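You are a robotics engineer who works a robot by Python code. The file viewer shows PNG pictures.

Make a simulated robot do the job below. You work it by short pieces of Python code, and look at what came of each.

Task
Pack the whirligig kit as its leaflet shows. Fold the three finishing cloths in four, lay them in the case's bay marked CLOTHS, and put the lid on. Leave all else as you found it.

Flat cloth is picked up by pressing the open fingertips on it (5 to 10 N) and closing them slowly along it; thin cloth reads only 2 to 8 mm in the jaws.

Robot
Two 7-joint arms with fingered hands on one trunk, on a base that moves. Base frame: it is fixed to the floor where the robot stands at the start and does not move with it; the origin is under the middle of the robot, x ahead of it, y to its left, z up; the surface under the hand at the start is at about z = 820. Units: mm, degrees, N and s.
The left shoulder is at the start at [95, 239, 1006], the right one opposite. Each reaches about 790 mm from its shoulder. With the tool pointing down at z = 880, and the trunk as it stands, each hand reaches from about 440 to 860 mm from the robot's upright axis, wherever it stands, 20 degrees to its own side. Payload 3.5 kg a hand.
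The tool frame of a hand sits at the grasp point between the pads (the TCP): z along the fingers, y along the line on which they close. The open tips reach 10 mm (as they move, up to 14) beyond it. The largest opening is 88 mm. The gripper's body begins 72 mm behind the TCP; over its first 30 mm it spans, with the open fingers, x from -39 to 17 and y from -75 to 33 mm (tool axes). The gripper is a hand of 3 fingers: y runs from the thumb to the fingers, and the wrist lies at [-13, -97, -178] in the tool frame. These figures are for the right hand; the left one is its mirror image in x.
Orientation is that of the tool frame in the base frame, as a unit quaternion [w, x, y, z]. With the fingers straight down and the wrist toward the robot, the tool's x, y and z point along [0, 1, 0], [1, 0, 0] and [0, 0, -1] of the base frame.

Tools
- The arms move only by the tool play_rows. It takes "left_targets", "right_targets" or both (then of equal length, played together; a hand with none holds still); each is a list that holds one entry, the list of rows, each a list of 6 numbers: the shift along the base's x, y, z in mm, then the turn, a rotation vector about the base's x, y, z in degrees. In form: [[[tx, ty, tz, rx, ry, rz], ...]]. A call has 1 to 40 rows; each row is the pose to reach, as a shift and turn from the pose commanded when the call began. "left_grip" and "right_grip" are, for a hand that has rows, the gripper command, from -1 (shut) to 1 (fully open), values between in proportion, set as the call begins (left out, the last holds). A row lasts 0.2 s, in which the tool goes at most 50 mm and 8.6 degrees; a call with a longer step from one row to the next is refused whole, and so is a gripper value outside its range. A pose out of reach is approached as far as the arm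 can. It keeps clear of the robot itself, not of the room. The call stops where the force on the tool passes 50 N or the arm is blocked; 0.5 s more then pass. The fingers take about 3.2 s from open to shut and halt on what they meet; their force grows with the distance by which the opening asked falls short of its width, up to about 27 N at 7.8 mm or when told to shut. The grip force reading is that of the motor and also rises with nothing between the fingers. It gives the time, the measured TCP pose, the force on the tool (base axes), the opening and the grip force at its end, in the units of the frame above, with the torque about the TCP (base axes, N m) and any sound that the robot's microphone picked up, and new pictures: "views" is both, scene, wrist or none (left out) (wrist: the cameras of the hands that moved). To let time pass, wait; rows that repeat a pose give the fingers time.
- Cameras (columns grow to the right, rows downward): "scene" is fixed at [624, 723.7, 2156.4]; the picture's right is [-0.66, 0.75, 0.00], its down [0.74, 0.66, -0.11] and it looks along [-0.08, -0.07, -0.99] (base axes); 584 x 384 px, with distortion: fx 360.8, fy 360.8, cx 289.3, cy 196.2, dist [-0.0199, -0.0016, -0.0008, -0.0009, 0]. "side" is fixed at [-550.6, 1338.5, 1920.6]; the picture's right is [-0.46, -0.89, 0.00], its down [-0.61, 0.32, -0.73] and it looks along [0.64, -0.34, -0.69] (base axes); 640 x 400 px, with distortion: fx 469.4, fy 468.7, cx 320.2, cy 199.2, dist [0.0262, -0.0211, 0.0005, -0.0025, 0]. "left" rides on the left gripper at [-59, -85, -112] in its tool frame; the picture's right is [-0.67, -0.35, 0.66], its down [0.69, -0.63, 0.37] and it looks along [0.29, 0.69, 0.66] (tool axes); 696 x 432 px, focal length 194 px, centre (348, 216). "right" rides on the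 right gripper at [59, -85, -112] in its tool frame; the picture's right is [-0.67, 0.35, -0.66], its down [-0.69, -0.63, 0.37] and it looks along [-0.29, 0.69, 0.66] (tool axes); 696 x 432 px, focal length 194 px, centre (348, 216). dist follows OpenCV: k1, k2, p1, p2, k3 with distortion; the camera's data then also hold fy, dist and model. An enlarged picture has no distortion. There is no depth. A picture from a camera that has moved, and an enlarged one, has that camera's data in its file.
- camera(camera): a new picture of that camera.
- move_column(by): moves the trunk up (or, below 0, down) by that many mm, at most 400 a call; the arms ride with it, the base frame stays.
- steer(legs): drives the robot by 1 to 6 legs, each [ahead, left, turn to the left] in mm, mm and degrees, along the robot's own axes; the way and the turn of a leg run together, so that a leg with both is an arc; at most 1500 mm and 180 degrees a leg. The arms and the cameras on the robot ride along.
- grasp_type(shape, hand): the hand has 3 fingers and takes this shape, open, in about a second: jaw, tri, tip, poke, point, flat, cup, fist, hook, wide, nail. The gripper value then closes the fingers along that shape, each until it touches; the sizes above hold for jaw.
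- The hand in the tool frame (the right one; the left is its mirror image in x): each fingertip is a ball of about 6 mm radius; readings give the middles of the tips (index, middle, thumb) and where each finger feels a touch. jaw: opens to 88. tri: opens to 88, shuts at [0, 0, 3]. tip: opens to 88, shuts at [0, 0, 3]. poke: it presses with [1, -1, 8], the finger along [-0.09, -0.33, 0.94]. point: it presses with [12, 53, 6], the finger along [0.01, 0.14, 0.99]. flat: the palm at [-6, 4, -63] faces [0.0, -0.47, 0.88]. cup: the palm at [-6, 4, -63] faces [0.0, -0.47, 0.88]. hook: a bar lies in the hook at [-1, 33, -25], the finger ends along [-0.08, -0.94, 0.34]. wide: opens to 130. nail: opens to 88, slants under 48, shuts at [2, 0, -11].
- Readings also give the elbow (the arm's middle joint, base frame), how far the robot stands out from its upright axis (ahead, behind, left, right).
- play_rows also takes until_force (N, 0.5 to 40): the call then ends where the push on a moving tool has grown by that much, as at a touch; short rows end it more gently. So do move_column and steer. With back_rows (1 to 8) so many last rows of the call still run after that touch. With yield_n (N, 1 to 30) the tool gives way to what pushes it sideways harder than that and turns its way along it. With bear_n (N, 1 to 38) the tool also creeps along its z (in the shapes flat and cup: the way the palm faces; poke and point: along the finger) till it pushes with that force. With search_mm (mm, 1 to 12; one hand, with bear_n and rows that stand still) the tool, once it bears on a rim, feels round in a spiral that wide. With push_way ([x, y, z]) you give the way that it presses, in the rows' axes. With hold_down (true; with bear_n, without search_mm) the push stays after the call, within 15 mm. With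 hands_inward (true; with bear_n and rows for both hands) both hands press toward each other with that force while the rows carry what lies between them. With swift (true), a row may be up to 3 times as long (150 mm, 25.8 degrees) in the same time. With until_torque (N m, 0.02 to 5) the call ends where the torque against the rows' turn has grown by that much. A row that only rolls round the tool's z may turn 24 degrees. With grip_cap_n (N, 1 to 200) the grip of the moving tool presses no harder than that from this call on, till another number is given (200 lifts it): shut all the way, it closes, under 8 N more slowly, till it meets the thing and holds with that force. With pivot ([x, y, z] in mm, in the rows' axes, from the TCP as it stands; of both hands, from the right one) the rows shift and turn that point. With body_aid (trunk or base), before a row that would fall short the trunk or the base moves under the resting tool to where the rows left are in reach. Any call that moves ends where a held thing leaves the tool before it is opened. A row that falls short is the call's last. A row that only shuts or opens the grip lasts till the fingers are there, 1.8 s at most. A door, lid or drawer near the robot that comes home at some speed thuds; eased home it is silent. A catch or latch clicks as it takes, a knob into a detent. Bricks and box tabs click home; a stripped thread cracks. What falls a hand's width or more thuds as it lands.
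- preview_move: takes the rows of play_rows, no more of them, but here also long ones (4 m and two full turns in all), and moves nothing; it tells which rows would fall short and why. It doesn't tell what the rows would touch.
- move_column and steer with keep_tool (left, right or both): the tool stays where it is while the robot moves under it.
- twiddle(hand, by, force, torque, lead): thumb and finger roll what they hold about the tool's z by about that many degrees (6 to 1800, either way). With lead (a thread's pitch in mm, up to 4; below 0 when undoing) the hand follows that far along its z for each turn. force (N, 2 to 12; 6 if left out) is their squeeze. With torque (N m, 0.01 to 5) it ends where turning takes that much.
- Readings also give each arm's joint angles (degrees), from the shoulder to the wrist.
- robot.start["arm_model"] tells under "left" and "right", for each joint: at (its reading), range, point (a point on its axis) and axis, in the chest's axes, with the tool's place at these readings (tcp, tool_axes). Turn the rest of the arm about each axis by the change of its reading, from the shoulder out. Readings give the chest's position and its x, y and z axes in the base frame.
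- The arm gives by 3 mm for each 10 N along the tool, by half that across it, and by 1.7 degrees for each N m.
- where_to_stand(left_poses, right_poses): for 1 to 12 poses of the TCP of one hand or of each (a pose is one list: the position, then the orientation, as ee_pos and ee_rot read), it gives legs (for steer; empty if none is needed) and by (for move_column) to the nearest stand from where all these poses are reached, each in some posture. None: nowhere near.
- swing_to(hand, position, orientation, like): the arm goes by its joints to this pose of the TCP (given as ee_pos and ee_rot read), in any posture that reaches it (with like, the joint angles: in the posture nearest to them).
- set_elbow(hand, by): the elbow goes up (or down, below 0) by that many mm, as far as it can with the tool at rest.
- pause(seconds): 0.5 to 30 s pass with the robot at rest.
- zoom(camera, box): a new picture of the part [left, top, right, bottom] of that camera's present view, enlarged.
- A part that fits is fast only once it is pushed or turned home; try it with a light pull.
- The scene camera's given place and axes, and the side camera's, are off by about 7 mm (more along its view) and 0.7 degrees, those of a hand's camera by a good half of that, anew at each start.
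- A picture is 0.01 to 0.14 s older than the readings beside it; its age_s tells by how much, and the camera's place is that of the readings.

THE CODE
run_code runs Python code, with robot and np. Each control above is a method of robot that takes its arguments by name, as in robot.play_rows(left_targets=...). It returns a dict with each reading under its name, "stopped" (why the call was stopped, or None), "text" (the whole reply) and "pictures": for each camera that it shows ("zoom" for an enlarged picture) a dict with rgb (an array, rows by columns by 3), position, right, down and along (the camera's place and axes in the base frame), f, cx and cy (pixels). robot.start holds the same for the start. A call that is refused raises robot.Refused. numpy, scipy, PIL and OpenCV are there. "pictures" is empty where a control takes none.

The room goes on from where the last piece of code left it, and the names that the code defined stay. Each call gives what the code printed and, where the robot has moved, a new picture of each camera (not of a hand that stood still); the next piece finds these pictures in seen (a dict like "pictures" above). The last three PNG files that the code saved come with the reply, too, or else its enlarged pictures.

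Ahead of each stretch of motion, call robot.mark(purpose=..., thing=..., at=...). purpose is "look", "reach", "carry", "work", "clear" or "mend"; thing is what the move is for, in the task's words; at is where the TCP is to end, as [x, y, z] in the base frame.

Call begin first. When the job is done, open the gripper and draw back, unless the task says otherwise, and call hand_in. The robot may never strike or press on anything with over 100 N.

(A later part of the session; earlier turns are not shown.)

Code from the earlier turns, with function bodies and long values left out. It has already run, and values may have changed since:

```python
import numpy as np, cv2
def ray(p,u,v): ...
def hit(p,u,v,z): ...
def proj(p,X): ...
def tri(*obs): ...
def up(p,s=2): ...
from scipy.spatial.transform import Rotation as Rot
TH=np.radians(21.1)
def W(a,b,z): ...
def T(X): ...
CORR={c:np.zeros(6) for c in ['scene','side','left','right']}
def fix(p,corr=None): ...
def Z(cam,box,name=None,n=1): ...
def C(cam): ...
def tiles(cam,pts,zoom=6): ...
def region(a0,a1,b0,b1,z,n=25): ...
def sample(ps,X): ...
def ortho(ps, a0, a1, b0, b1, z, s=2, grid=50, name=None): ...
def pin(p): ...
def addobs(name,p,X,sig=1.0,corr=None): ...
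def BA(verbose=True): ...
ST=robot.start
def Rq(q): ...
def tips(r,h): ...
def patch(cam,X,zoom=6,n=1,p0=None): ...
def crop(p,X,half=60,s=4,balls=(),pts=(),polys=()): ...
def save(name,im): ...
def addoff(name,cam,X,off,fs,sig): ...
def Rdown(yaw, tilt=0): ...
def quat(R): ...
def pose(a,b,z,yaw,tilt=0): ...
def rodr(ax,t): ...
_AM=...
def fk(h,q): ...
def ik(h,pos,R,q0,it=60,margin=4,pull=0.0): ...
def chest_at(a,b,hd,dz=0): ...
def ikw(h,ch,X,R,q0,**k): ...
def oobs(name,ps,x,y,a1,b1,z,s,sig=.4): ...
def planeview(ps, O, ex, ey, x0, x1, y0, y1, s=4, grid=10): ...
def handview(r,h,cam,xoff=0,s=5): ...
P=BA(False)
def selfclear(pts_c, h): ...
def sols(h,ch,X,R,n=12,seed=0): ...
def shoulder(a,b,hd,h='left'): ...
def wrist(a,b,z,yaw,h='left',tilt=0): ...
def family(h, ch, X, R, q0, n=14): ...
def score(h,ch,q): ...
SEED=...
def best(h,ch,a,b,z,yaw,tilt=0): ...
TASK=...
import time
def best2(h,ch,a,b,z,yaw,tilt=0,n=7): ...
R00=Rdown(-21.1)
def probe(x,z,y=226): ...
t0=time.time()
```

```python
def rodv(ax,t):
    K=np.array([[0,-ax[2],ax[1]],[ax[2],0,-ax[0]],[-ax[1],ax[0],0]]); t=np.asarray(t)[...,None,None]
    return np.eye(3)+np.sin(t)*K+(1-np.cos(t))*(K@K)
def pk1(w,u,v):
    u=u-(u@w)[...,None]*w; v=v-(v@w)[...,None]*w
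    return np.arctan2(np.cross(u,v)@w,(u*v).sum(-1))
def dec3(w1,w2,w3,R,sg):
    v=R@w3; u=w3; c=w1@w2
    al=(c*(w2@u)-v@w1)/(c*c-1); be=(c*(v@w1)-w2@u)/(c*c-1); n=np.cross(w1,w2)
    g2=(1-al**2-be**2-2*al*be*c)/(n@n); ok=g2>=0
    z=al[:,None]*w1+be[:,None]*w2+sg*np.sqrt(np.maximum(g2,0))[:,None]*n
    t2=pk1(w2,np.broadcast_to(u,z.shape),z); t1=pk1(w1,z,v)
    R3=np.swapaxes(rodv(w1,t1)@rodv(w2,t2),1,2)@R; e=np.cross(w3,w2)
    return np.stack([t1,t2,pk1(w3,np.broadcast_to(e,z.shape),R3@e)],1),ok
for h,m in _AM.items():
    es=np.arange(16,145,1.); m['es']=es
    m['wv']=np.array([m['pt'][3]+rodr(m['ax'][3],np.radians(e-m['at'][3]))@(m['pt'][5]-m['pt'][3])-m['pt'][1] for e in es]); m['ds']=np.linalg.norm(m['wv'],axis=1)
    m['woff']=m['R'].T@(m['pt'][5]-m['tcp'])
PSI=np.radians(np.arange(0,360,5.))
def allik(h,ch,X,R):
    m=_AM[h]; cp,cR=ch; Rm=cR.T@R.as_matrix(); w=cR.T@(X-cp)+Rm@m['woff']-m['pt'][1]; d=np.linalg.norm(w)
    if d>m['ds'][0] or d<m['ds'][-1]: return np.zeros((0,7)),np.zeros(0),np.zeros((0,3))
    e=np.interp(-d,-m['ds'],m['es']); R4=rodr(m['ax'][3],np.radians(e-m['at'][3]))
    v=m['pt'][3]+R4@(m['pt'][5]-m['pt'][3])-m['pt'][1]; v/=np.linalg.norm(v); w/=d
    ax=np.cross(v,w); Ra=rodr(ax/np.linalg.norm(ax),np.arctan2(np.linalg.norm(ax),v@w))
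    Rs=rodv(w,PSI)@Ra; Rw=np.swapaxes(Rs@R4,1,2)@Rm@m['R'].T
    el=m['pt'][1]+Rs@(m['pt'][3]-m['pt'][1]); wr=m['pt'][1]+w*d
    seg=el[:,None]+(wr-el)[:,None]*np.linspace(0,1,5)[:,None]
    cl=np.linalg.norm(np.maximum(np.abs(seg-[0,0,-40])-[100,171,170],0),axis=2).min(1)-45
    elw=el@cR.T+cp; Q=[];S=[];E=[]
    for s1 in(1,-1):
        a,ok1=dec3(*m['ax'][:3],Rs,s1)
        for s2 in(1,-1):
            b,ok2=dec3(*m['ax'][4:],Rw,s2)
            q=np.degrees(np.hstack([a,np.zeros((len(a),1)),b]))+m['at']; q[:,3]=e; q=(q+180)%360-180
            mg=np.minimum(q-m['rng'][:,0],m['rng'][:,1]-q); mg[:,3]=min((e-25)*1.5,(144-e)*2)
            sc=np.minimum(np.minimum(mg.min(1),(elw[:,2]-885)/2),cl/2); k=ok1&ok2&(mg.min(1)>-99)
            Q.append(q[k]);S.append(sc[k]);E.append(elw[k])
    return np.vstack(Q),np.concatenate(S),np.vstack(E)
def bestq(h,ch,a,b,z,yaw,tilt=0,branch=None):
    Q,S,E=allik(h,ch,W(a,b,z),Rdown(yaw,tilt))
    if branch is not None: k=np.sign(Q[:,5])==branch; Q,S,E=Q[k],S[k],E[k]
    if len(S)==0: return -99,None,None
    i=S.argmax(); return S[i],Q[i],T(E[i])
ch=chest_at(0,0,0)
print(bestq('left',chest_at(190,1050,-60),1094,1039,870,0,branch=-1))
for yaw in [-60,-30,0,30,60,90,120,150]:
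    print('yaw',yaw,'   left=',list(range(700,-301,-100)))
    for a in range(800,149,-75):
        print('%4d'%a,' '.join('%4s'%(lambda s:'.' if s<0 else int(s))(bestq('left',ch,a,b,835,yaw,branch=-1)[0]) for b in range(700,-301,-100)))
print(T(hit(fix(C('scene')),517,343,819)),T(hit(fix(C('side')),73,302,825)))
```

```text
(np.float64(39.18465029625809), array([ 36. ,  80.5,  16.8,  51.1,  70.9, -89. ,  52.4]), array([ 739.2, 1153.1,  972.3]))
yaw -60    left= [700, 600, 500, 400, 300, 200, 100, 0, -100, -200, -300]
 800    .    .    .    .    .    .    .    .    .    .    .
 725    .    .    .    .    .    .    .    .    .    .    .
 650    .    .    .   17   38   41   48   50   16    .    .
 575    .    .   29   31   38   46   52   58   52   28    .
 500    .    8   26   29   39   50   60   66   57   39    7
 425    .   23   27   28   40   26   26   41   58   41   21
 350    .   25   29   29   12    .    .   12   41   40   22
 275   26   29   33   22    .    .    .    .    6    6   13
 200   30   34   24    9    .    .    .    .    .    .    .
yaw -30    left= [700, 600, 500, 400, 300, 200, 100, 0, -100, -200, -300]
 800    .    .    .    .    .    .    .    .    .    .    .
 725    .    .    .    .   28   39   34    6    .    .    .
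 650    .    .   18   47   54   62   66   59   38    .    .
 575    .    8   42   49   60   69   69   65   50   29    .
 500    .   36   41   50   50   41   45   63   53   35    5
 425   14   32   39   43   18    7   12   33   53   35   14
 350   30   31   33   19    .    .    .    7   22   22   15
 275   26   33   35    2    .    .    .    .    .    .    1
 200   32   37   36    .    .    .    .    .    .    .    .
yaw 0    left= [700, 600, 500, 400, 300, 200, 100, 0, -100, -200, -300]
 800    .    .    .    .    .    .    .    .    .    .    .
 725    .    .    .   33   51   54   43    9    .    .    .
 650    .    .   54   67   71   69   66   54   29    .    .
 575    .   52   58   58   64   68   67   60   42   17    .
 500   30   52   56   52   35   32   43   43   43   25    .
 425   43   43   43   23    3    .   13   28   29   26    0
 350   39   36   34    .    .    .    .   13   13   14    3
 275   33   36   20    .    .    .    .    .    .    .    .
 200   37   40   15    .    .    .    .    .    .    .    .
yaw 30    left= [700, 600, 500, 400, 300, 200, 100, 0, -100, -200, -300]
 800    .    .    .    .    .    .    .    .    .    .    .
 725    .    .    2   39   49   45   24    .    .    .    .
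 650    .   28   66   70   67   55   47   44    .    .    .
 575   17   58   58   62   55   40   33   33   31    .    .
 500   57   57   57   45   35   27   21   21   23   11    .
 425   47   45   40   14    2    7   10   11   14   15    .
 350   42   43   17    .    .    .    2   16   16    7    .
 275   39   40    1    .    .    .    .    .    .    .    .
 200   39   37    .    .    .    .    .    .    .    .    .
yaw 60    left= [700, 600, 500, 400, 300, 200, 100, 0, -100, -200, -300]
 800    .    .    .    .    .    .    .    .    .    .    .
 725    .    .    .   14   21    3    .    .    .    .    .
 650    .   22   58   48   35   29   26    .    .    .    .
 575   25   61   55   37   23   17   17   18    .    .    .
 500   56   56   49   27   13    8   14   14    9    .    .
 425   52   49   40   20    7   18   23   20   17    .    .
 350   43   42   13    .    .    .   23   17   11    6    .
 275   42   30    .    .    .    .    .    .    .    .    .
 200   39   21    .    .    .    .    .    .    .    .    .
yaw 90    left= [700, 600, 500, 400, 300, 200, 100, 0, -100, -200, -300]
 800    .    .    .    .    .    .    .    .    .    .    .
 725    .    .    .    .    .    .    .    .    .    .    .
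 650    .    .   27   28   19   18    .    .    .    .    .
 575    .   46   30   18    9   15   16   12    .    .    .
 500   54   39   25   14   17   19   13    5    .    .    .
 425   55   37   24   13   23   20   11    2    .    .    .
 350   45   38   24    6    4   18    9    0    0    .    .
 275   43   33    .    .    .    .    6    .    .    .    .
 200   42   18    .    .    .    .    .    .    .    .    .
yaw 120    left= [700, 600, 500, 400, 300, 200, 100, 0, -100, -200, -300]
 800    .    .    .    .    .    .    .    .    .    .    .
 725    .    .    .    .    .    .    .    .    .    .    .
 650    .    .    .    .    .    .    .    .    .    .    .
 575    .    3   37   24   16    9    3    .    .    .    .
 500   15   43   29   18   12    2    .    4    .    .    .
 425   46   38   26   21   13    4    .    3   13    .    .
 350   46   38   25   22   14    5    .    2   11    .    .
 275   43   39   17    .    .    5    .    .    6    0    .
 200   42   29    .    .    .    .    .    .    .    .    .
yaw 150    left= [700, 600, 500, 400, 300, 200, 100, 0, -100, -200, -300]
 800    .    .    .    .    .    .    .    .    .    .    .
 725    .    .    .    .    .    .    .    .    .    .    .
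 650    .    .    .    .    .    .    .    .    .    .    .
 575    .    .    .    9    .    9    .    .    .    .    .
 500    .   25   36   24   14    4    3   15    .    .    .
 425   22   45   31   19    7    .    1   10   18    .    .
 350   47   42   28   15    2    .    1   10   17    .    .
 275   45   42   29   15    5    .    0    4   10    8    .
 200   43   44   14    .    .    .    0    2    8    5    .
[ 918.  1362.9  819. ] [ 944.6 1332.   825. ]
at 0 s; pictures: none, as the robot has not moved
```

```python
SK=np.array([(210,113),(155,152),(-150,160),(-200,110),(-200,-110),(-150,-160),(155,-152),(210,-113)],float)
BS=np.array([(215,195),(-215,195),(-250,120),(-250,-120),(-215,-195),(215,-195)],float)
def rot2(d): c,s=np.cos(np.radians(d)),np.sin(np.radians(d)); return np.array([[c,-s],[s,c]])
def room_ok(a,b,hd):
    if (SK@rot2(hd).T)[:,0].max()+a>408: return False
    B=(BS@rot2(hd).T+[a,b]).astype(np.float32)
    for pt in [(435,1157),(435,1202),(480,1157),(425,1365),(435,-360),(480,-360)]:
        if cv2.pointPolygonTest(B,pt,True)>-40: return False
    return True
PARTS=dict(board=([(756,829,833,-5)],[(1094,1039,870,0)]),blue=([(712,1072,840,88)],[(1036,1080,860,0)]),
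 prop=([(452,744,835,y) for y in(5,-20)],[(984,970,860,0)]),spin=([(473,567,835,10)],[(984,1108,860,0)]),
 jar=([(629,888,835,y) for y in range(-90,91,30)],[(1036,940,860,y) for y in(0,30,60)]),
 knob=([(650,790,835,y) for y in range(-90,91,30)],[(922,940,860,y) for y in(-45,45)]),
 w1=([(707,1006,833,y) for y in range(-90,91,30)],[(922,1005,860,y) for y in(-30,0,30)]),
 w2=([(551,1127,833,y) for y in range(-90,121,30)],[(922,1066,860,y) for y in(-30,0,30)]),
 green=([(494,997,833,y) for y in range(-90,121,30)],[(922,1137,860,y) for y in(-45,30)]))
RES={}; t0=time.time()
for hd in [-90,-75,-60,-45,-30]:
    amax=405-(SK@rot2(hd).T)[:,0].max()
    for a0 in [amax,amax-50,amax-100,amax-150]:
        for b0 in range(600,1301,70):
            if not room_ok(a0,b0,hd): continue
            ch=chest_at(a0,b0,hd); r=[]
            for n,(pk,pl) in PARTS.items():
                s2=max(bestq('left',ch,*v,branch=-1)[0] for v in pl)
                r.append(min(s2,max(bestq('left',ch,*v,branch=-1)[0] for v in pk)) if s2>0 else -99)
            RES[(round(a0),b0,hd)]=np.array(r)
print(time.time()-t0,list(PARTS))
for idx in [[0,1],[0,1,4],[0,1,3,4],[2],[2,3],[2,3,4],[3,4,5,6],[5,6,7],[5,6,7,8],[7,8],[8],[2,3,5,6,8]]:
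    ks=sorted(RES,key=lambda k:-RES[k][idx].min())[:3]
    print([list(PARTS)[i] for i in idx]); 
    for k in ks: print('   ',k,RES[k].round().astype(int))
```

```text
22.66250514984131 ['board', 'blue', 'prop', 'spin', 'jar', 'knob', 'w1', 'w2', 'green']
['board', 'blue']
    (196, 1090, -60) [ 26  20  21  11  24  38  19 -99 -99]
    (168, 1090, -75) [ 20  21  22  12  18  25  32 -99 -99]
    (168, 1020, -75) [ 15  15   7  19  17  19  35   8 -99]
['board', 'blue', 'jar']
    (196, 1090, -60) [ 26  20  21  11  24  38  19 -99 -99]
    (168, 1090, -75) [ 20  21  22  12  18  25  32 -99 -99]
    (168, 1020, -75) [ 15  15   7  19  17  19  35   8 -99]
['board', 'blue', 'spin', 'jar']
    (168, 1020, -75) [ 15  15   7  19  17  19  35   8 -99]
    (168, 1160, -75) [ 12  34  22  17  23  47  29 -99   5]
    (168, 1090, -75) [ 20  21  22  12  18  25  32 -99 -99]
['prop']
    (145, 1160, -90) [-99  38  23  16  29  37  44   0 -99]
    (146, 1020, -60) [-99  31  23  12  17  34  34 -99 -99]
    (118, 1090, -75) [-99  28  23  10  17  45  39   5 -99]
['prop', 'spin']
    (145, 1230, -90) [-99  38  20  20   4  47  45 -99  15]
    (95, 1160, -90) [-99 -99  19  20 -99  42  42  18   7]
    (127, 1020, -45) [-99  14  19  19 -99  59  39   2   6]
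['prop', 'spin', 'jar']
    (168, 1160, -75) [ 12  34  22  17  23  47  29 -99   5]
    (145, 1160, -90) [-99  38  23  16  29  37  44   0 -99]
    (146, 1090, -60) [-99  27  21  15  24  54  32 -99   2]
['spin', 'jar', 'knob', 'w1']
    (145, 950, -90) [-99 -99 -99  25  22  28  37  21   2]
    (167, 740, -30) [-99 -99 -99  21  19  25  33  35   0]
    (118, 1020, -75) [-99  19   3  18  27  31  41  18 -99]
['knob', 'w1', 'w2']
    (96, 740, -60) [-99 -99 -99 -99 -99  38  41  39  13]
    (68, 880, -75) [-99 -99 -99 -99 -99  39  39  38  15]
    (117, 740, -30) [-99 -99 -99 -99 -99  39  37  39  14]
['knob', 'w1', 'w2', 'green']
    (118, 810, -75) [-99 -99 -99 -99   3  31  44  41  24]
    (127, 670, -45) [-99 -99 -99 -99 -99  34  43  45  22]
    (95, 1300, -90) [-99 -99 -99 -99 -99  34  45  30  21]
['w2', 'green']
    (196, 670, -60) [-99 -99 -99 -99  29  17  43  42  25]
    (118, 810, -75) [-99 -99 -99 -99   3  31  44  41  24]
    (68, 1300, -75) [-99 -99 -99 -99 -99 -99  34  28  23]
['green']
    (127, 1300, -45) [-99 -99 -99 -99 -99 -99 -99  22  47]
    (77, 1230, -45) [-99 -99 -99 -99 -99 -99 -99  21  31]
    (95, 1230, -90) [-99 -99  15  18 -99  44  45  15  28]
['prop', 'spin', 'knob', 'w1', 'green']
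    (95, 1230, -90) [-99 -99  15  18 -99  44  45  15  28]
    (145, 1230, -90) [-99  38  20  20   4  47  45 -99  15]
    (118, 1160, -75) [-99  28  17  21 -99  52  35 -99  14]
at 0 s; pictures: none, as the robot has not moved
```

```python
LAST=dict(robot.start)
def upd(r,show=True,hands=('left',)):
    global LAST
    LAST={**LAST,**{k:v for k,v in r.items() if k!='pictures'}}
    if show: status(hands)
    return r
def yawtilt(R):
    M=R.as_matrix(); y=T(M[:,1]); yaw=np.degrees(np.arctan2(y[1],y[0]))
    return round(yaw,1),round(float(np.degrees(np.arcsin(y[2]))),1),round(float(np.degrees(np.arcsin(M[2,0]))),1)
def where():
    x,y,hd=LAST['robot x, y, heading']; return (*T([x,y,0])[:2],hd-np.degrees(TH))
def status(hands=('left',)):
    r=LAST; print('t',r['time'],'stopped:',r.get('stopped'),'base',np.round(where(),1),'chest z',r['chest position'][2])
    for h in hands:
        print(' ',h,T(r[h+'_ee_pos']),'yaw/tilt/roll',yawtilt(Rq(r[h+'_ee_rot'])),'F',T(r[h+'_force']),'w',r[h+'_grip_width'],'gf',r[h+'_grip_force'],'q',np.round(r[h+'_joint angles']).astype(int),'elbow',T(r[h+'_elbow']).round())
def leg_to(a,b,hd):
    a0,b0,h0=where(); th=hd-h0; c=rot2(-h0)@np.array([a-a0,b-b0])
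    v=rot2(-th/2)@c/np.sinc(np.radians(th)/2/np.pi); return [float(v[0]),float(v[1]),float(th)]
def chest(): return np.array(LAST['chest position']),Rot.from_matrix(np.array(LAST['chest axes']).T).as_matrix()
def mark(purpose,thing,a,b,z): robot.mark(purpose=purpose,thing=thing,at=[float(v) for v in W(a,b,float(z))])
leg=leg_to(188,1095,-63); print(leg)
mark('reach','red board of the whirligig kit',756,829,832)
r=upd(robot.steer(legs=[leg]),hands=('left','right')); print(r['text'])
```

```text
[-609.3845821935839, 961.2015633663366, -41.8]
t 6.0 stopped: None base [ 194.2 1119.   -63.3] chest z 1008.6
  left [ 795.3 1194.5  949.7] yaw/tilt/roll (np.float64(-63.1), -0.0, -0.1) F [-1.4 -1.4 -0.3] w 87.6 gf 0.0 q [ -43   50   96  115  142 -112   19] elbow [ 570. 1417.  957.]
  right [436.8 720.3 987.4] yaw/tilt/roll (np.float64(-63.1), -0.1, 0.0) F [-0.8 -1.2  1. ] w 87.6 gf 0.0 q [ 144   43  -87  112 -122  100 -110] elbow [ 125.  676. 1212.]
time: 6.0
left_ee_pos: [312.0, 1400.7, 949.7]
left_ee_rot: [0.0, 0.914, 0.407, -0.001]
left_force: [-0.8, -1.8, -0.3]
left_ft_torque: [-0.01, -0.16, 0.32]
left_grip_width: 87.6
left_grip_force: 0.0
left_shape: jaw
left_fingertips: [[-4.9, 48.8, 2.0], [9.4, 50.3, 2.8], [-0.3, -48.8, 0.7]]
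left_joint angles: [-42.8, 50.4, 95.9, 114.8, 142.5, -112.2, 19.2]
left_elbow: [22.0, 1527.0, 957.0]
right_ee_pos: [148.2, 829.2, 987.4]
right_ee_rot: [-0.001, 0.914, 0.407, 0.0]
right_force: [-0.3, -1.4, 1.0]
right_ft_torque: [0.27, 0.01, 0.18]
right_grip_width: 87.6
right_grip_force: 0.0
right_shape: jaw
right_fingertips: [[4.6, 48.5, 1.7], [-9.2, 50.4, 3.2], [-0.7, -49.6, 1.1]]
right_joint angles: [144.4, 43.0, -87.3, 112.4, -121.7, 99.5, -109.7]
right_elbow: [-127.0, 676.0, 1212.0]
trunk travel left (down, up): [-100.0, 355.0]
robot x, y, heading: [-221.7, 1113.9, -42.2]
stands out: [530.0, 260.0, 640.0, 320.0]
chest position: [-169.3, 1068.0, 1008.6]
chest axes: [[0.7016, -0.6332, -0.3269], [0.6696, 0.7427, -0.0014], [0.2436, -0.2179, 0.9451]]
cut short: leg 1
at 6 s; pictures: scene, right, left, side
```

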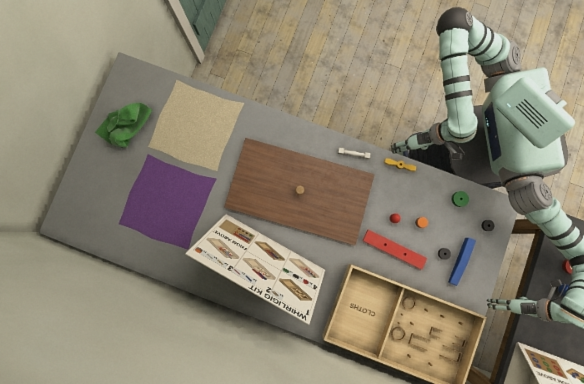

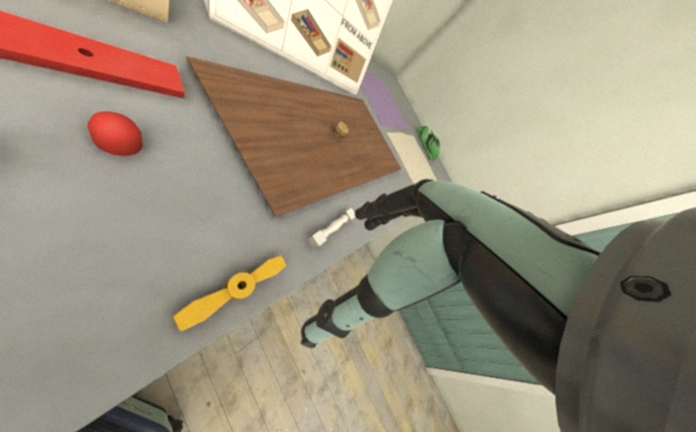

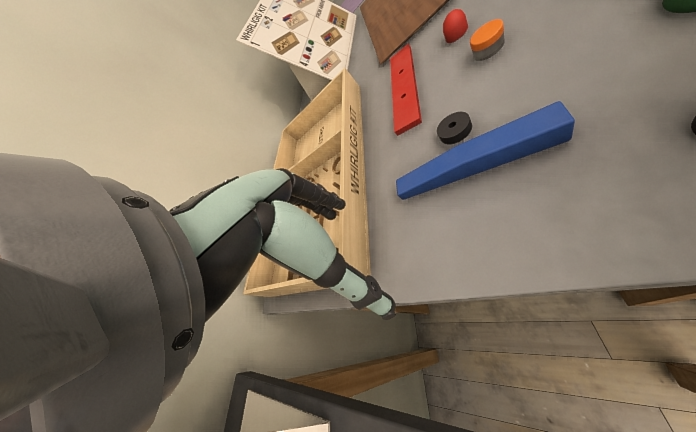

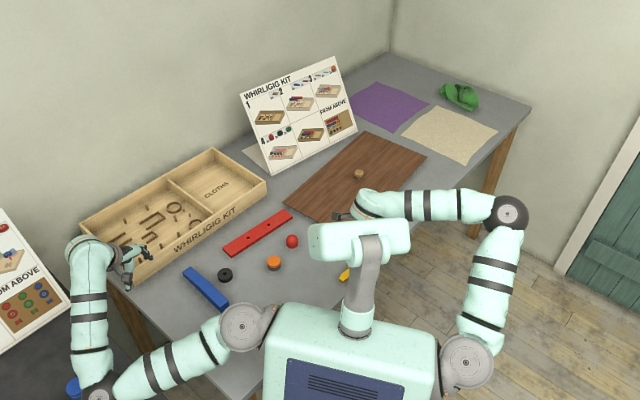

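```python
L1=tiles('left',region(420,1160,600,1230,825,50),4); R1=tiles('right',region(420,900,150,1000,825,50),4)
def spot(ps,X,half=14,s=8,cross=True):
    a,b,z=T(X); im=ortho(ps,a-half,a+half,b-half,b+half,z,s,0)
    if cross:
        c=half*s-0; ov=im.copy()
        for k in range(-2,3):
            col=(0,255,255) if k else (255,0,255)
            cv2.line(ov,(c+k*5*s,0),(c+k*5*s,2*c),col,1); cv2.line(ov,(0,c+k*5*s),(2*c,c+k*5*s),col,1)
        im=cv2.addWeighted(ov,.5,im,.5,0)
    return im
def sheet(items,ncol=6,half=14,s=8,gain=1.0):
    ims=[]
    for nm,ps,X in items:
        im=spot(ps,X,half,s); im=np.clip(255*(im/255.)**(1/gain),0,255).astype(np.uint8); cv2.putText(im,nm,(3,13),0,.45,(255,255,0),1); ims.append(cv2.copyMakeBorder(im,0,0,0,0,0))
    while len(ims)%ncol: ims.append(ims[0]*0)
    return np.vstack([np.hstack(ims[i:i+ncol]) for i in range(0,len(ims),ncol)])
IT=[(n,L1,P[n]) for n in ['hL2','hR2','w1b','brd1','brd2','brd3','cNL2','cNR','lFL','lNL','pegG','pegBL']]+[(n,R1,P[n]) for n in ['hR2','brd3','propb','lFL','lNL','lNR','lFR','leafL','leafR','spL','spR','cNR']]
save('a.png',sheet(IT,gain=1.3))
row=[]
for cam in ['scene','side']:
    for h in ['left','right']:
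        t=tips(LAST,h); p=patch(cam,t.mean(0),n=2); row.append(crop(p,t.mean(0),130,3,balls=[(b,6) for b in t]))
save('b.png',np.hstack(row[:2]));save('c.png',np.hstack(row[2:]))
```

```text
at 6 s; pictures: a.png, b.png, c.png
```

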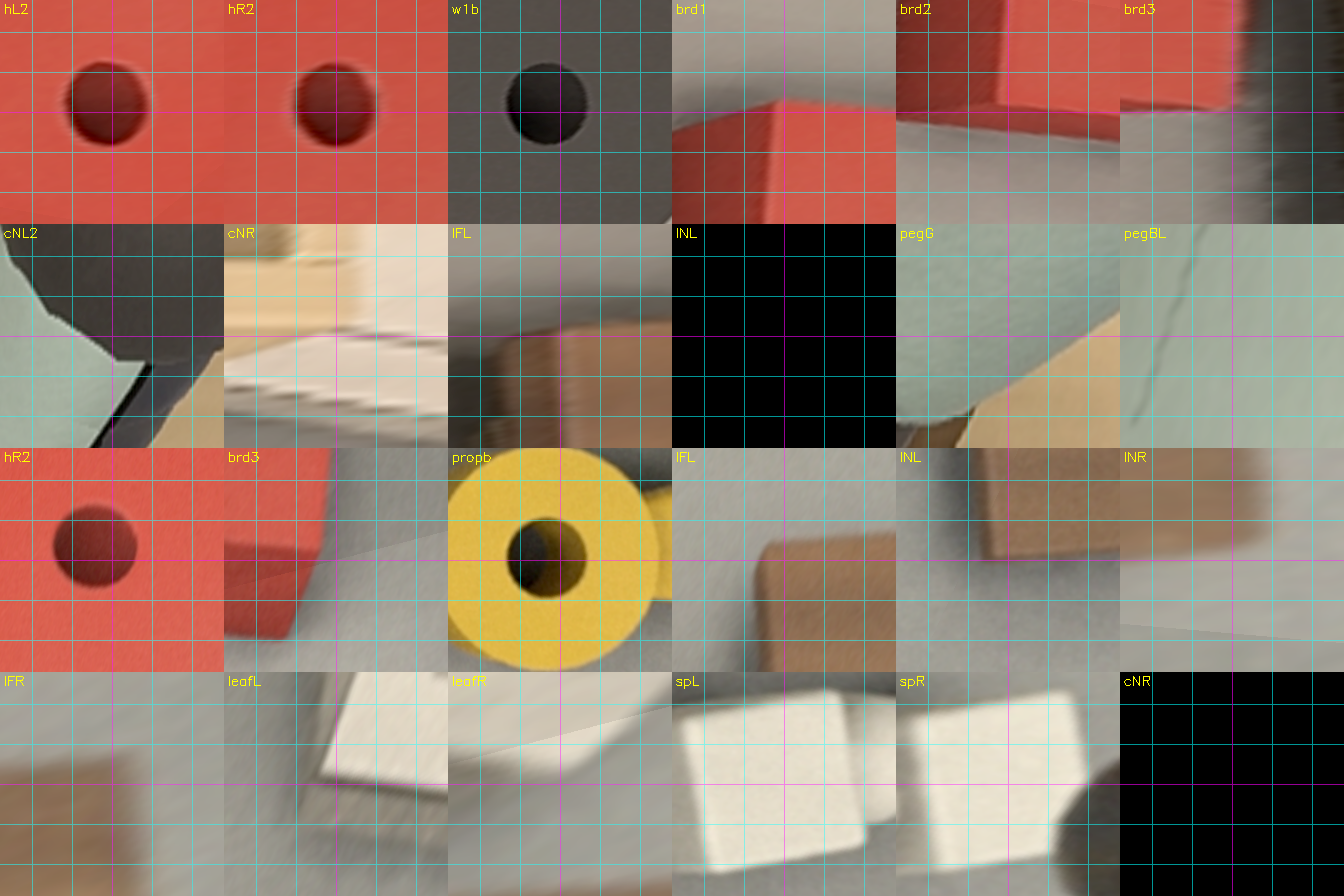

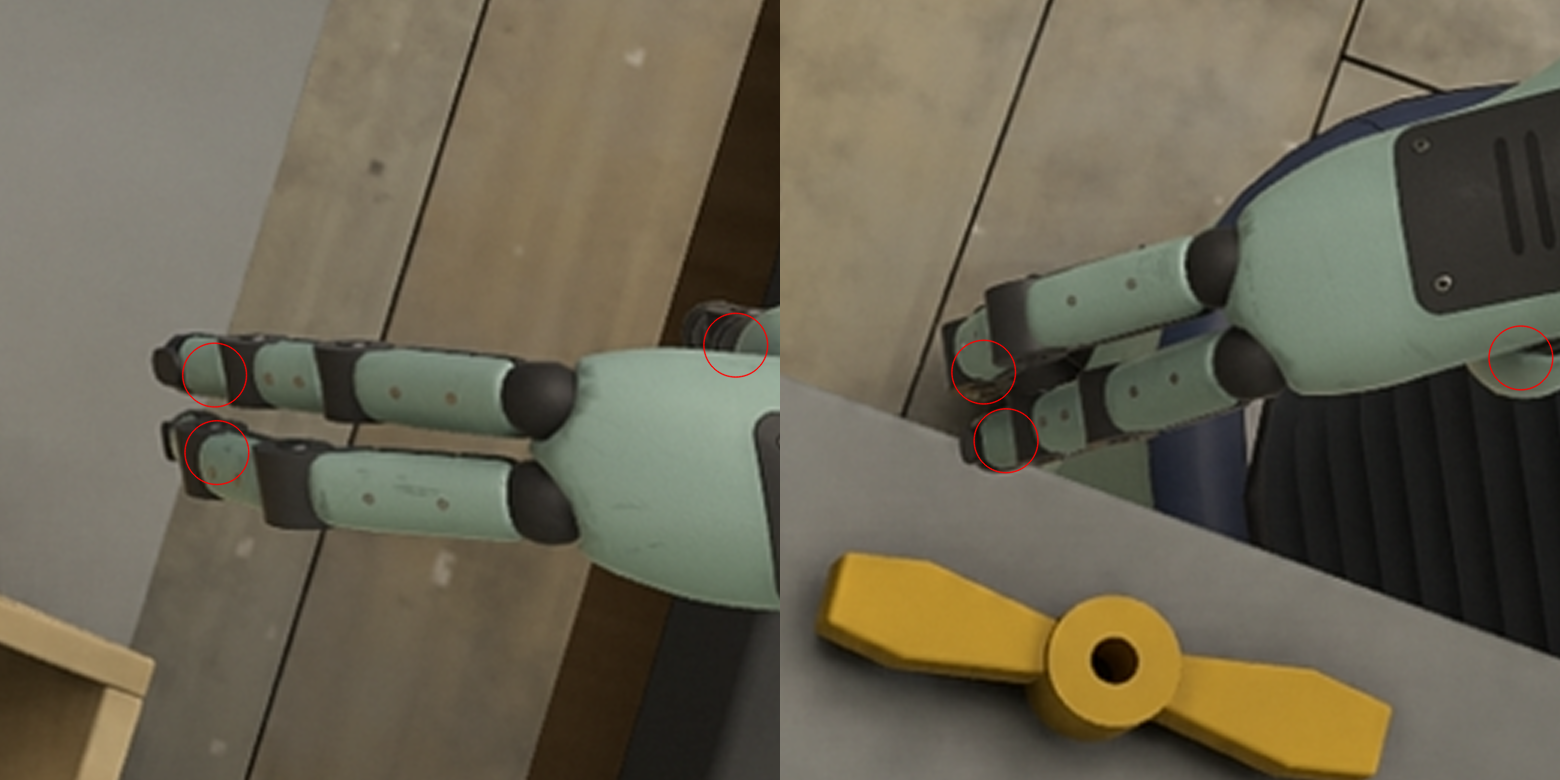

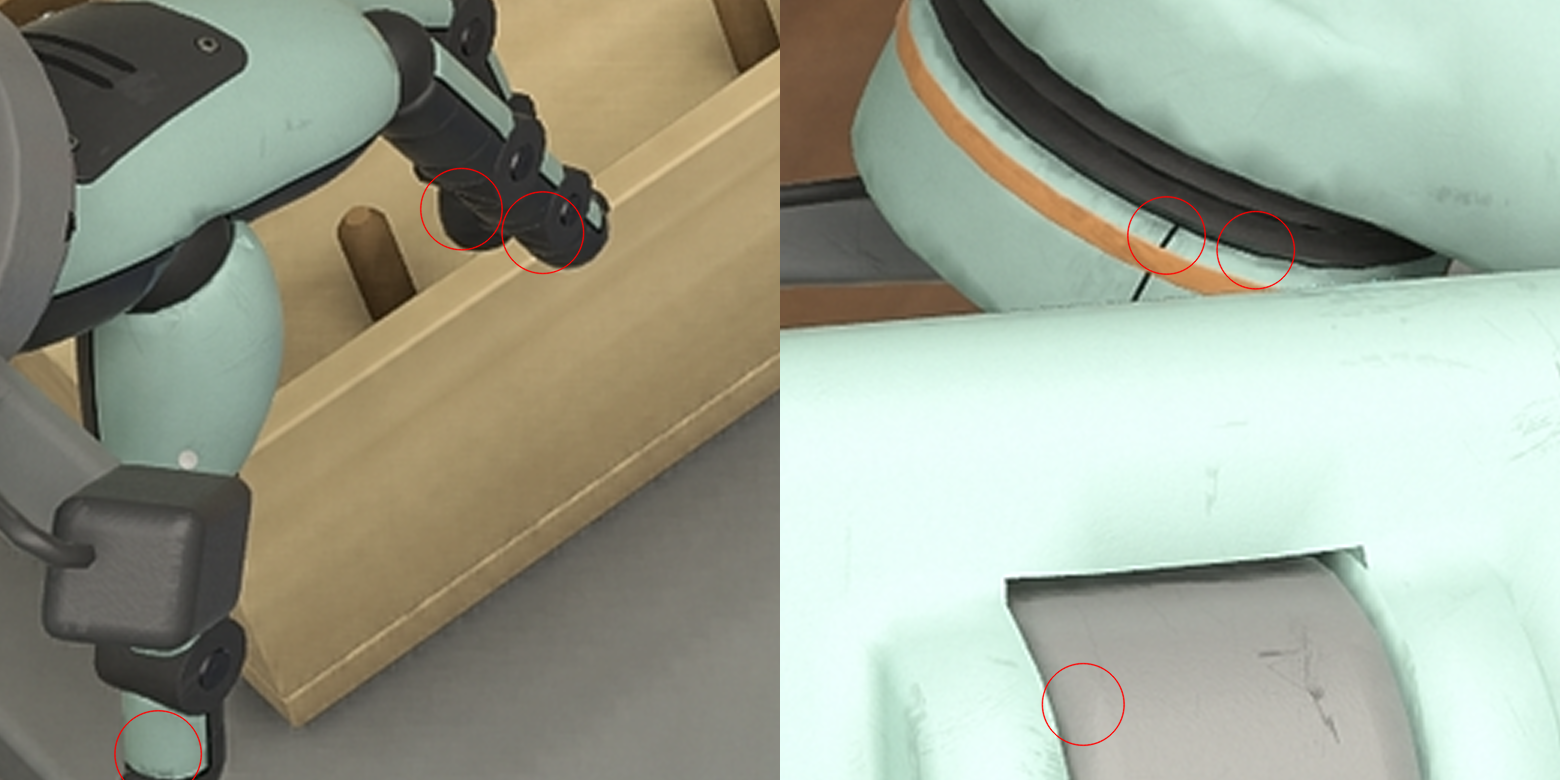

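```python
def sobs(n,ps,x,y,sig=1.5,half=14,s=8,X=None):
    a,b,z=T(P[n] if X is None else X); addobs(n,ps[0],W(a-(y-half*s)/s,b-(x-half*s)/s,z),sig)
for n,xy in dict(hL2=(106,103),hR2=(111,104),w1b=(98,104),brd1=(107,100),brd2=(103,103),brd3=(110,108),cNR=(134,106),lFL=(112,104)).items(): sobs(n,L1,*xy,1.5)
for n,xy in dict(hR2=(95,98),brd3=(98,102),propb=(98,110),lFL=(96,96),lNL=(97,108),lNR=(145,92),lFR=(135,83),leafL=(98,102),spL=(102,109.5),spR=(109,110)).items(): sobs(n,R1,*xy,2)
tl,tr=tips(LAST,'left'),tips(LAST,'right')
for nm,cam,X,off,fs,sg in [('tlb0','side',tl[0],(19,-4),469.4*18,.8),('tlb1','side',tl[1],(14,2),469.4*18,.8),('tlb0','scene',tl[0],(-21,-10),360.8*18,1),('tlb1','scene',tl[1],(-17,-10),360.8*18,1),
    ('tlb2','scene',tl[2],(-20,-12),360.8*18,1),('trb0','scene',tr[0],(-7,-3),360.8*18,1),('trb1','scene',tr[1],(-5,-14),360.8*18,1.5)]:
    addoff(nm,cam,X,off,fs,sg)
def showP(ns): print('; '.join('%s %s'%(n,T(P[n])) for n in ns))
P=BA(False); print({k:np.round(v,2).tolist() for k,v in CORR.items()})
showP(['hL2','hR2','brd1','brd2','brd3','pegBL','pegBR','baseBL','w1b','propb','cNL2','cNR','blueN1','blueN2','blueF1','blueF2','bFL'])

def cur(h): return np.array(LAST[h+'_ee_pos']),Rq(LAST[h+'_ee_rot'])
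def WP(a,b,z,yaw,tilt=0): return (W(a,b,float(z)),Rdown(yaw,tilt))
from scipy.spatial.transform import Slerp
def dense(h,wps,blend=40):
    p0,R0=cur(h); Ps=[p0]+[w[0] for w in wps]; Rs=[R0]+[w[1] for w in wps]
    # rotation vectors from R0, unwrapped leg by leg
    U=[];n=len(Ps)-1
    L=[max(np.linalg.norm(Ps[i+1]-Ps[i]),1e-6) for i in range(n)]
    def at(i,t): return Ps[i]+(Ps[i+1]-Ps[i])*t, Rot.from_rotvec((Rs[i+1]*Rs[i].inv()).as_rotvec()*t)*Rs[i]
    bl=[0]+[min(blend if np.isscalar(blend) else blend[i],.5*L[i],.5*L[i+1]) for i in range(n-1)]+[0]
    for i in range(n):
        for t in np.linspace(bl[i]/L[i],1-bl[i+1]/L[i],40): U.append(at(i,t))
        if i<n-1 and bl[i+1]>0:
            A=at(i,1-bl[i+1]/L[i]); B=at(i+1,bl[i+1]/L[i+1]); M=(Ps[i+1],Rs[i+1])
            ra=(A[1]*M[1].inv()).as_rotvec(); rb=(B[1]*M[1].inv()).as_rotvec()
            for t in np.linspace(0,1,20)[1:-1]: U.append(((1-t)**2*A[0]+2*t*(1-t)*M[0]+t*t*B[0],Rot.from_rotvec((1-t)**2*ra+t*t*rb)*M[1]))
    return U
def rows_for(h,wps,v=42,w=7.5,blend=40,n=None,ease=1.5):
    U=dense(h,wps,blend); p0,R0=cur(h); Pp=np.array([u[0] for u in U]); Rr=Rot.concatenate([u[1] for u in U])
    ds=np.maximum(np.linalg.norm(np.diff(Pp,axis=0),axis=1)/v,np.degrees((Rr[1:]*Rr[:-1].inv()).magnitude())/w)+1e-9
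    s=np.concatenate([[0],np.cumsum(ds)]); N=n or int(np.ceil(s[-1]+ease))
    k=np.arange(N)+.5; vel=np.minimum(1,np.minimum(k,N-k)/max(ease,1e-3)); t=np.cumsum(vel)/vel.sum()*s[-1]; t=np.minimum(t,s[-1])
    Pn=np.stack([np.interp(t,s,Pp[:,j]) for j in range(3)],1); Rn=Slerp(s,Rr)(t)
    return [[float(x) for x in np.concatenate([Pn[i]-p0,np.degrees((Rn[i]*R0.inv()).as_rotvec())])] for i in range(N)]
def plan(left=None,right=None,hold=0,**k):
    d={h:w for h,w in(('left',left),('right',right)) if w}
    N=max(len(rows_for(h,w,**k)) for h,w in d.items())
    out={}
    for h,w in d.items():
        r=rows_for(h,w,n=N,**k); out[h+'_targets']=[r+[r[-1]]*hold]
    return out
def pv(left=None,right=None,**k):
    a=plan(left,right,**k); r=robot.preview_move(**a); print(len(list(a.values())[0][0]),'rows:',' | '.join(l for l in r['text'].split('\n') if 'fingertips' not in l)); return r
def go(left=None,right=None,v=42,w=7.5,blend=40,hold=0,ease=1.5,show=True,**kw):
    a=plan(left,right,hold=hold,v=v,w=w,blend=blend,ease=ease); r=robot.play_rows(**a,**kw)
    upd(r,show,[h for h,x in(('left',left),('right',right)) if x])
    extra=[l for l in r['text'].split('\n') if l.split(':')[0] not in r or l.startswith('sound')]
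    new={k:v for k,v in r.items() if k not in robot.start}
    if extra or new: print('  >>',extra,new)
    return r
def RB(f,l,z,yaw=0,tilt=0):
    a0,b0,h0=where(); p=rot2(h0)@[f,l]; return WP(a0+p[0],b0+p[1],z,h0+yaw,tilt)
pv(left=[WP(757,830,900,-5),WP(757,830,833,-5),WP(757,830,930,-5),WP(1094,1040,930,0,8),WP(1094,1040,850,0,8)]);
for tgt in [(400,-300,980,0),(380,-420,980,0),(450,-250,1000,20)]:
    pv(right=[RB(*tgt)]); print(T(RB(*tgt)[0]))
```

```text
{'scene': [-0.29, -0.05, -0.46, -2.68, -0.22, -10.99], 'side': [-0.71, 0.31, -0.22, -2.05, -1.46, 4.44], 'left': [-0.23, -0.09, 0.06, 0.44, 5.98, -3.57], 'right': [0.2, -0.14, 0.02, -3.31, -2.0, 7.94]}
hL2 [761.3 870.9 831.8]; hR2 [753.9 791.2 831.9]; brd1 [791.7 947.8 831.3]; brd2 [746.1 952.3 831.5]; brd3 [723.8 713.6 831.8]; pegBL [1096.4 1081.4  849.8]; pegBR [1095.9 1001.4  849.8]; baseBL [1096.2 1081.2  827.9]; w1b [ 707.7 1008.3  834.8]; propb [451.9 746.2 838.4]; cNL2 [ 869.  1195.5  881.5]; cNR [866.  689.  881.6]; blueN1 [ 623.7 1093.8  848.4]; blueN2 [ 622.4 1065.4  848.7]; blueF1 [ 802.6 1084.6  836.8]; blueF2 [ 801.5 1055.9  836.5]; bFL [718.8 108.7 821.1]
24 rows: every row is in reach
10 rows: every row is in reach
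[105.9 626.9 980. ]
13 rows: right hand would fall short: row 12, 13 (row 12: joint 7 at its end (1 is at the shoulder); short by 20.0 mm and 0.0 degrees; another posture of the arm reaches the last pose; with body_aid the robot looks for a place from which the rows are in reach)
[-10.3 590.8 980. ]
9 rows: every row is in reach
[ 173.   604.7 1000. ]
at 6 s; pictures: scene, side
```

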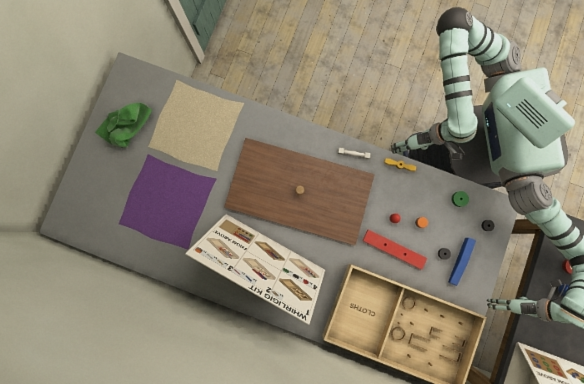

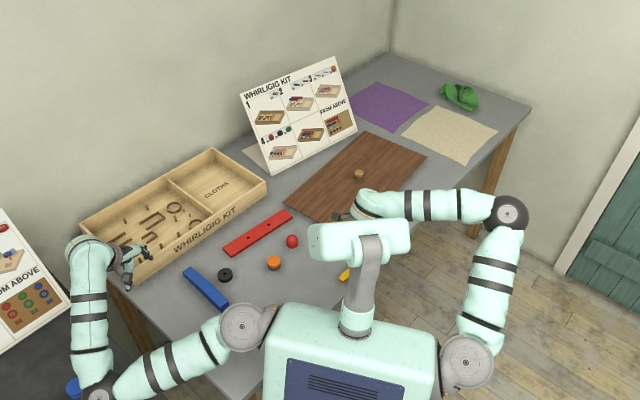

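```python
def G(w): return float(np.clip(w/44-1,-1,1))
bc=T((P['hL2']+P['hR2'])/2); d=T(P['hL2']-P['hR2']); byaw=np.degrees(np.arctan2(d[1],d[0]))-90; print(bc,byaw)
mark('reach','red board',bc[0],bc[1],835)
r=upd(robot.grasp_type(shape='tip',hand='left'),False)
r=go(left=[WP(bc[0]+5,bc[1]+20,925,byaw-3),WP(bc[0],bc[1],868,byaw)],right=[RB(430,-250,1000,10)],left_grip=G(60))
print(r['left_fingertips'],r['chest position'],r['chest axes'])
```

```text
[757.6 831.  831.8] -5.354440523603884
t 10.5 stopped: None base [ 194.1 1118.7  -63.3] chest z 1008.9
  left [756.6 831.3 870.4] yaw/tilt/roll (np.float64(-5.7), 0.1, 0.2) F [ 0.1 -0.5 -1.1] w 58.0 gf 0.1 q [ -45  126   64  116  104 -103  143] elbow [ 727. 1126. 1124.]
  right [ 162.7  622.8 1001.6] yaw/tilt/roll (np.float64(-53.1), 0.1, 0.1) F [-0.2  0.9 -1.6] w 87.6 gf 0.0 q [ 140  109  -86  139 -109   89 -154] elbow [-187.  732. 1120.]
  >> [] {"left joints allow a turn about the tool's z of": [130.0, -30.0], "right joints allow a turn about the tool's z of": [330.0, -10.0]}
[[1.0, 34.5, 2.1], [6.7, -3.1, -40.0], [-0.3, -36.8, 2.2]] [-169.9, 1066.4, 1008.9] [[0.7019, -0.6328, -0.327], [0.6696, 0.7427, -0.0001], [0.2429, -0.2189, 0.945]]
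at 11 s; pictures: scene, right, left, side
```

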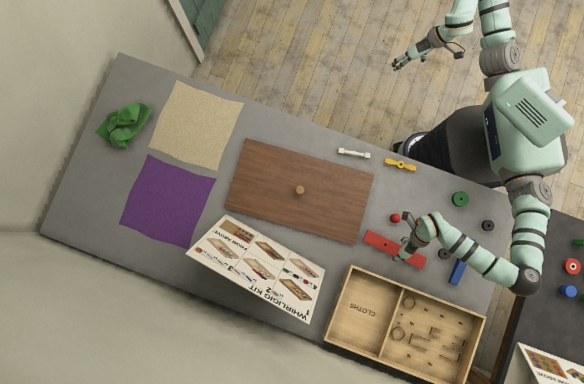

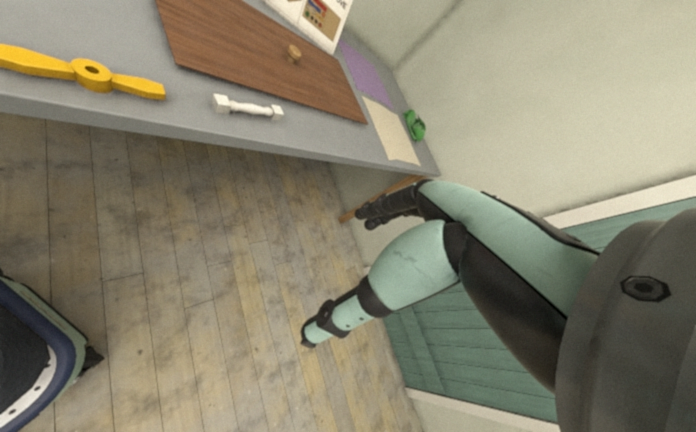

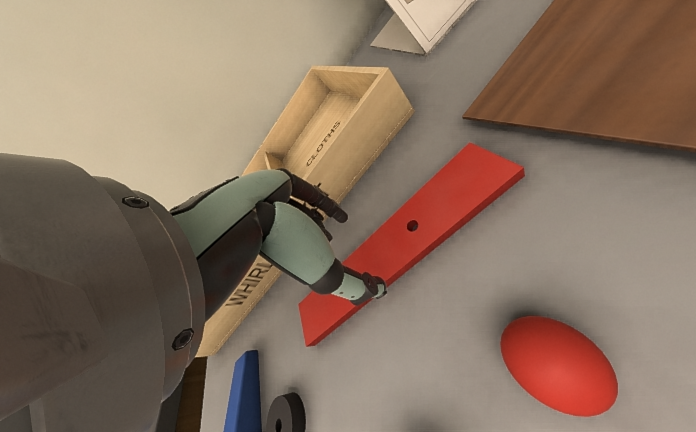

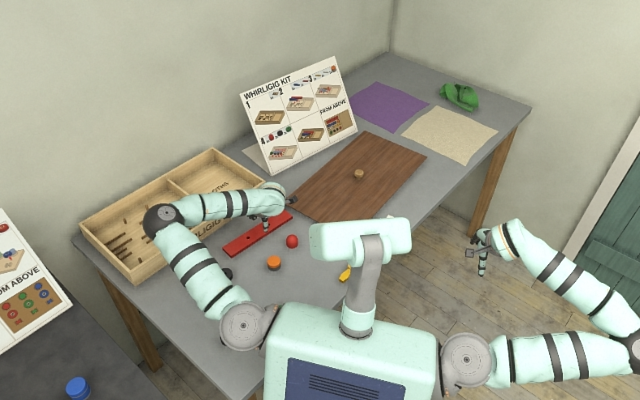

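```python
L2=tiles('left',region(600,900,640,1090,828,50),3)
print(T(L2[0]['position']), T(np.array(LAST['left_ee_pos'])+Rq(LAST['left_ee_rot']).apply([-59,-85,-112])))
IT=[(n,L2,P[n]) for n in ['hR2','brd1','brd2','brd3','cNR','lFL','w1b','blueF1','blueF2','leafL']]
save('a.png',sheet(IT,5,gain=1.3))
t=tips(LAST,'left')[[0,2]]; row=[]
for cam in ['scene','side']:
    p=patch(cam,t.mean(0)+[0,0,20],n=2); row.append(crop(p,t.mean(0)+[0,0,20],130,3,balls=[(b,6) for b in t]))
save('b.png',np.hstack(row))
p=patch('left',t.mean(0),zoom=2); save('c.png',np.hstack([crop(p,t.mean(0),175,2,balls=[(b,6) for b in t]),handview(LAST,'left','side',0)]))
```

```text
[666.2 780.3 982.5] [665.8 780.6 982. ]
at 11 s; pictures: a.png, b.png, c.png
```

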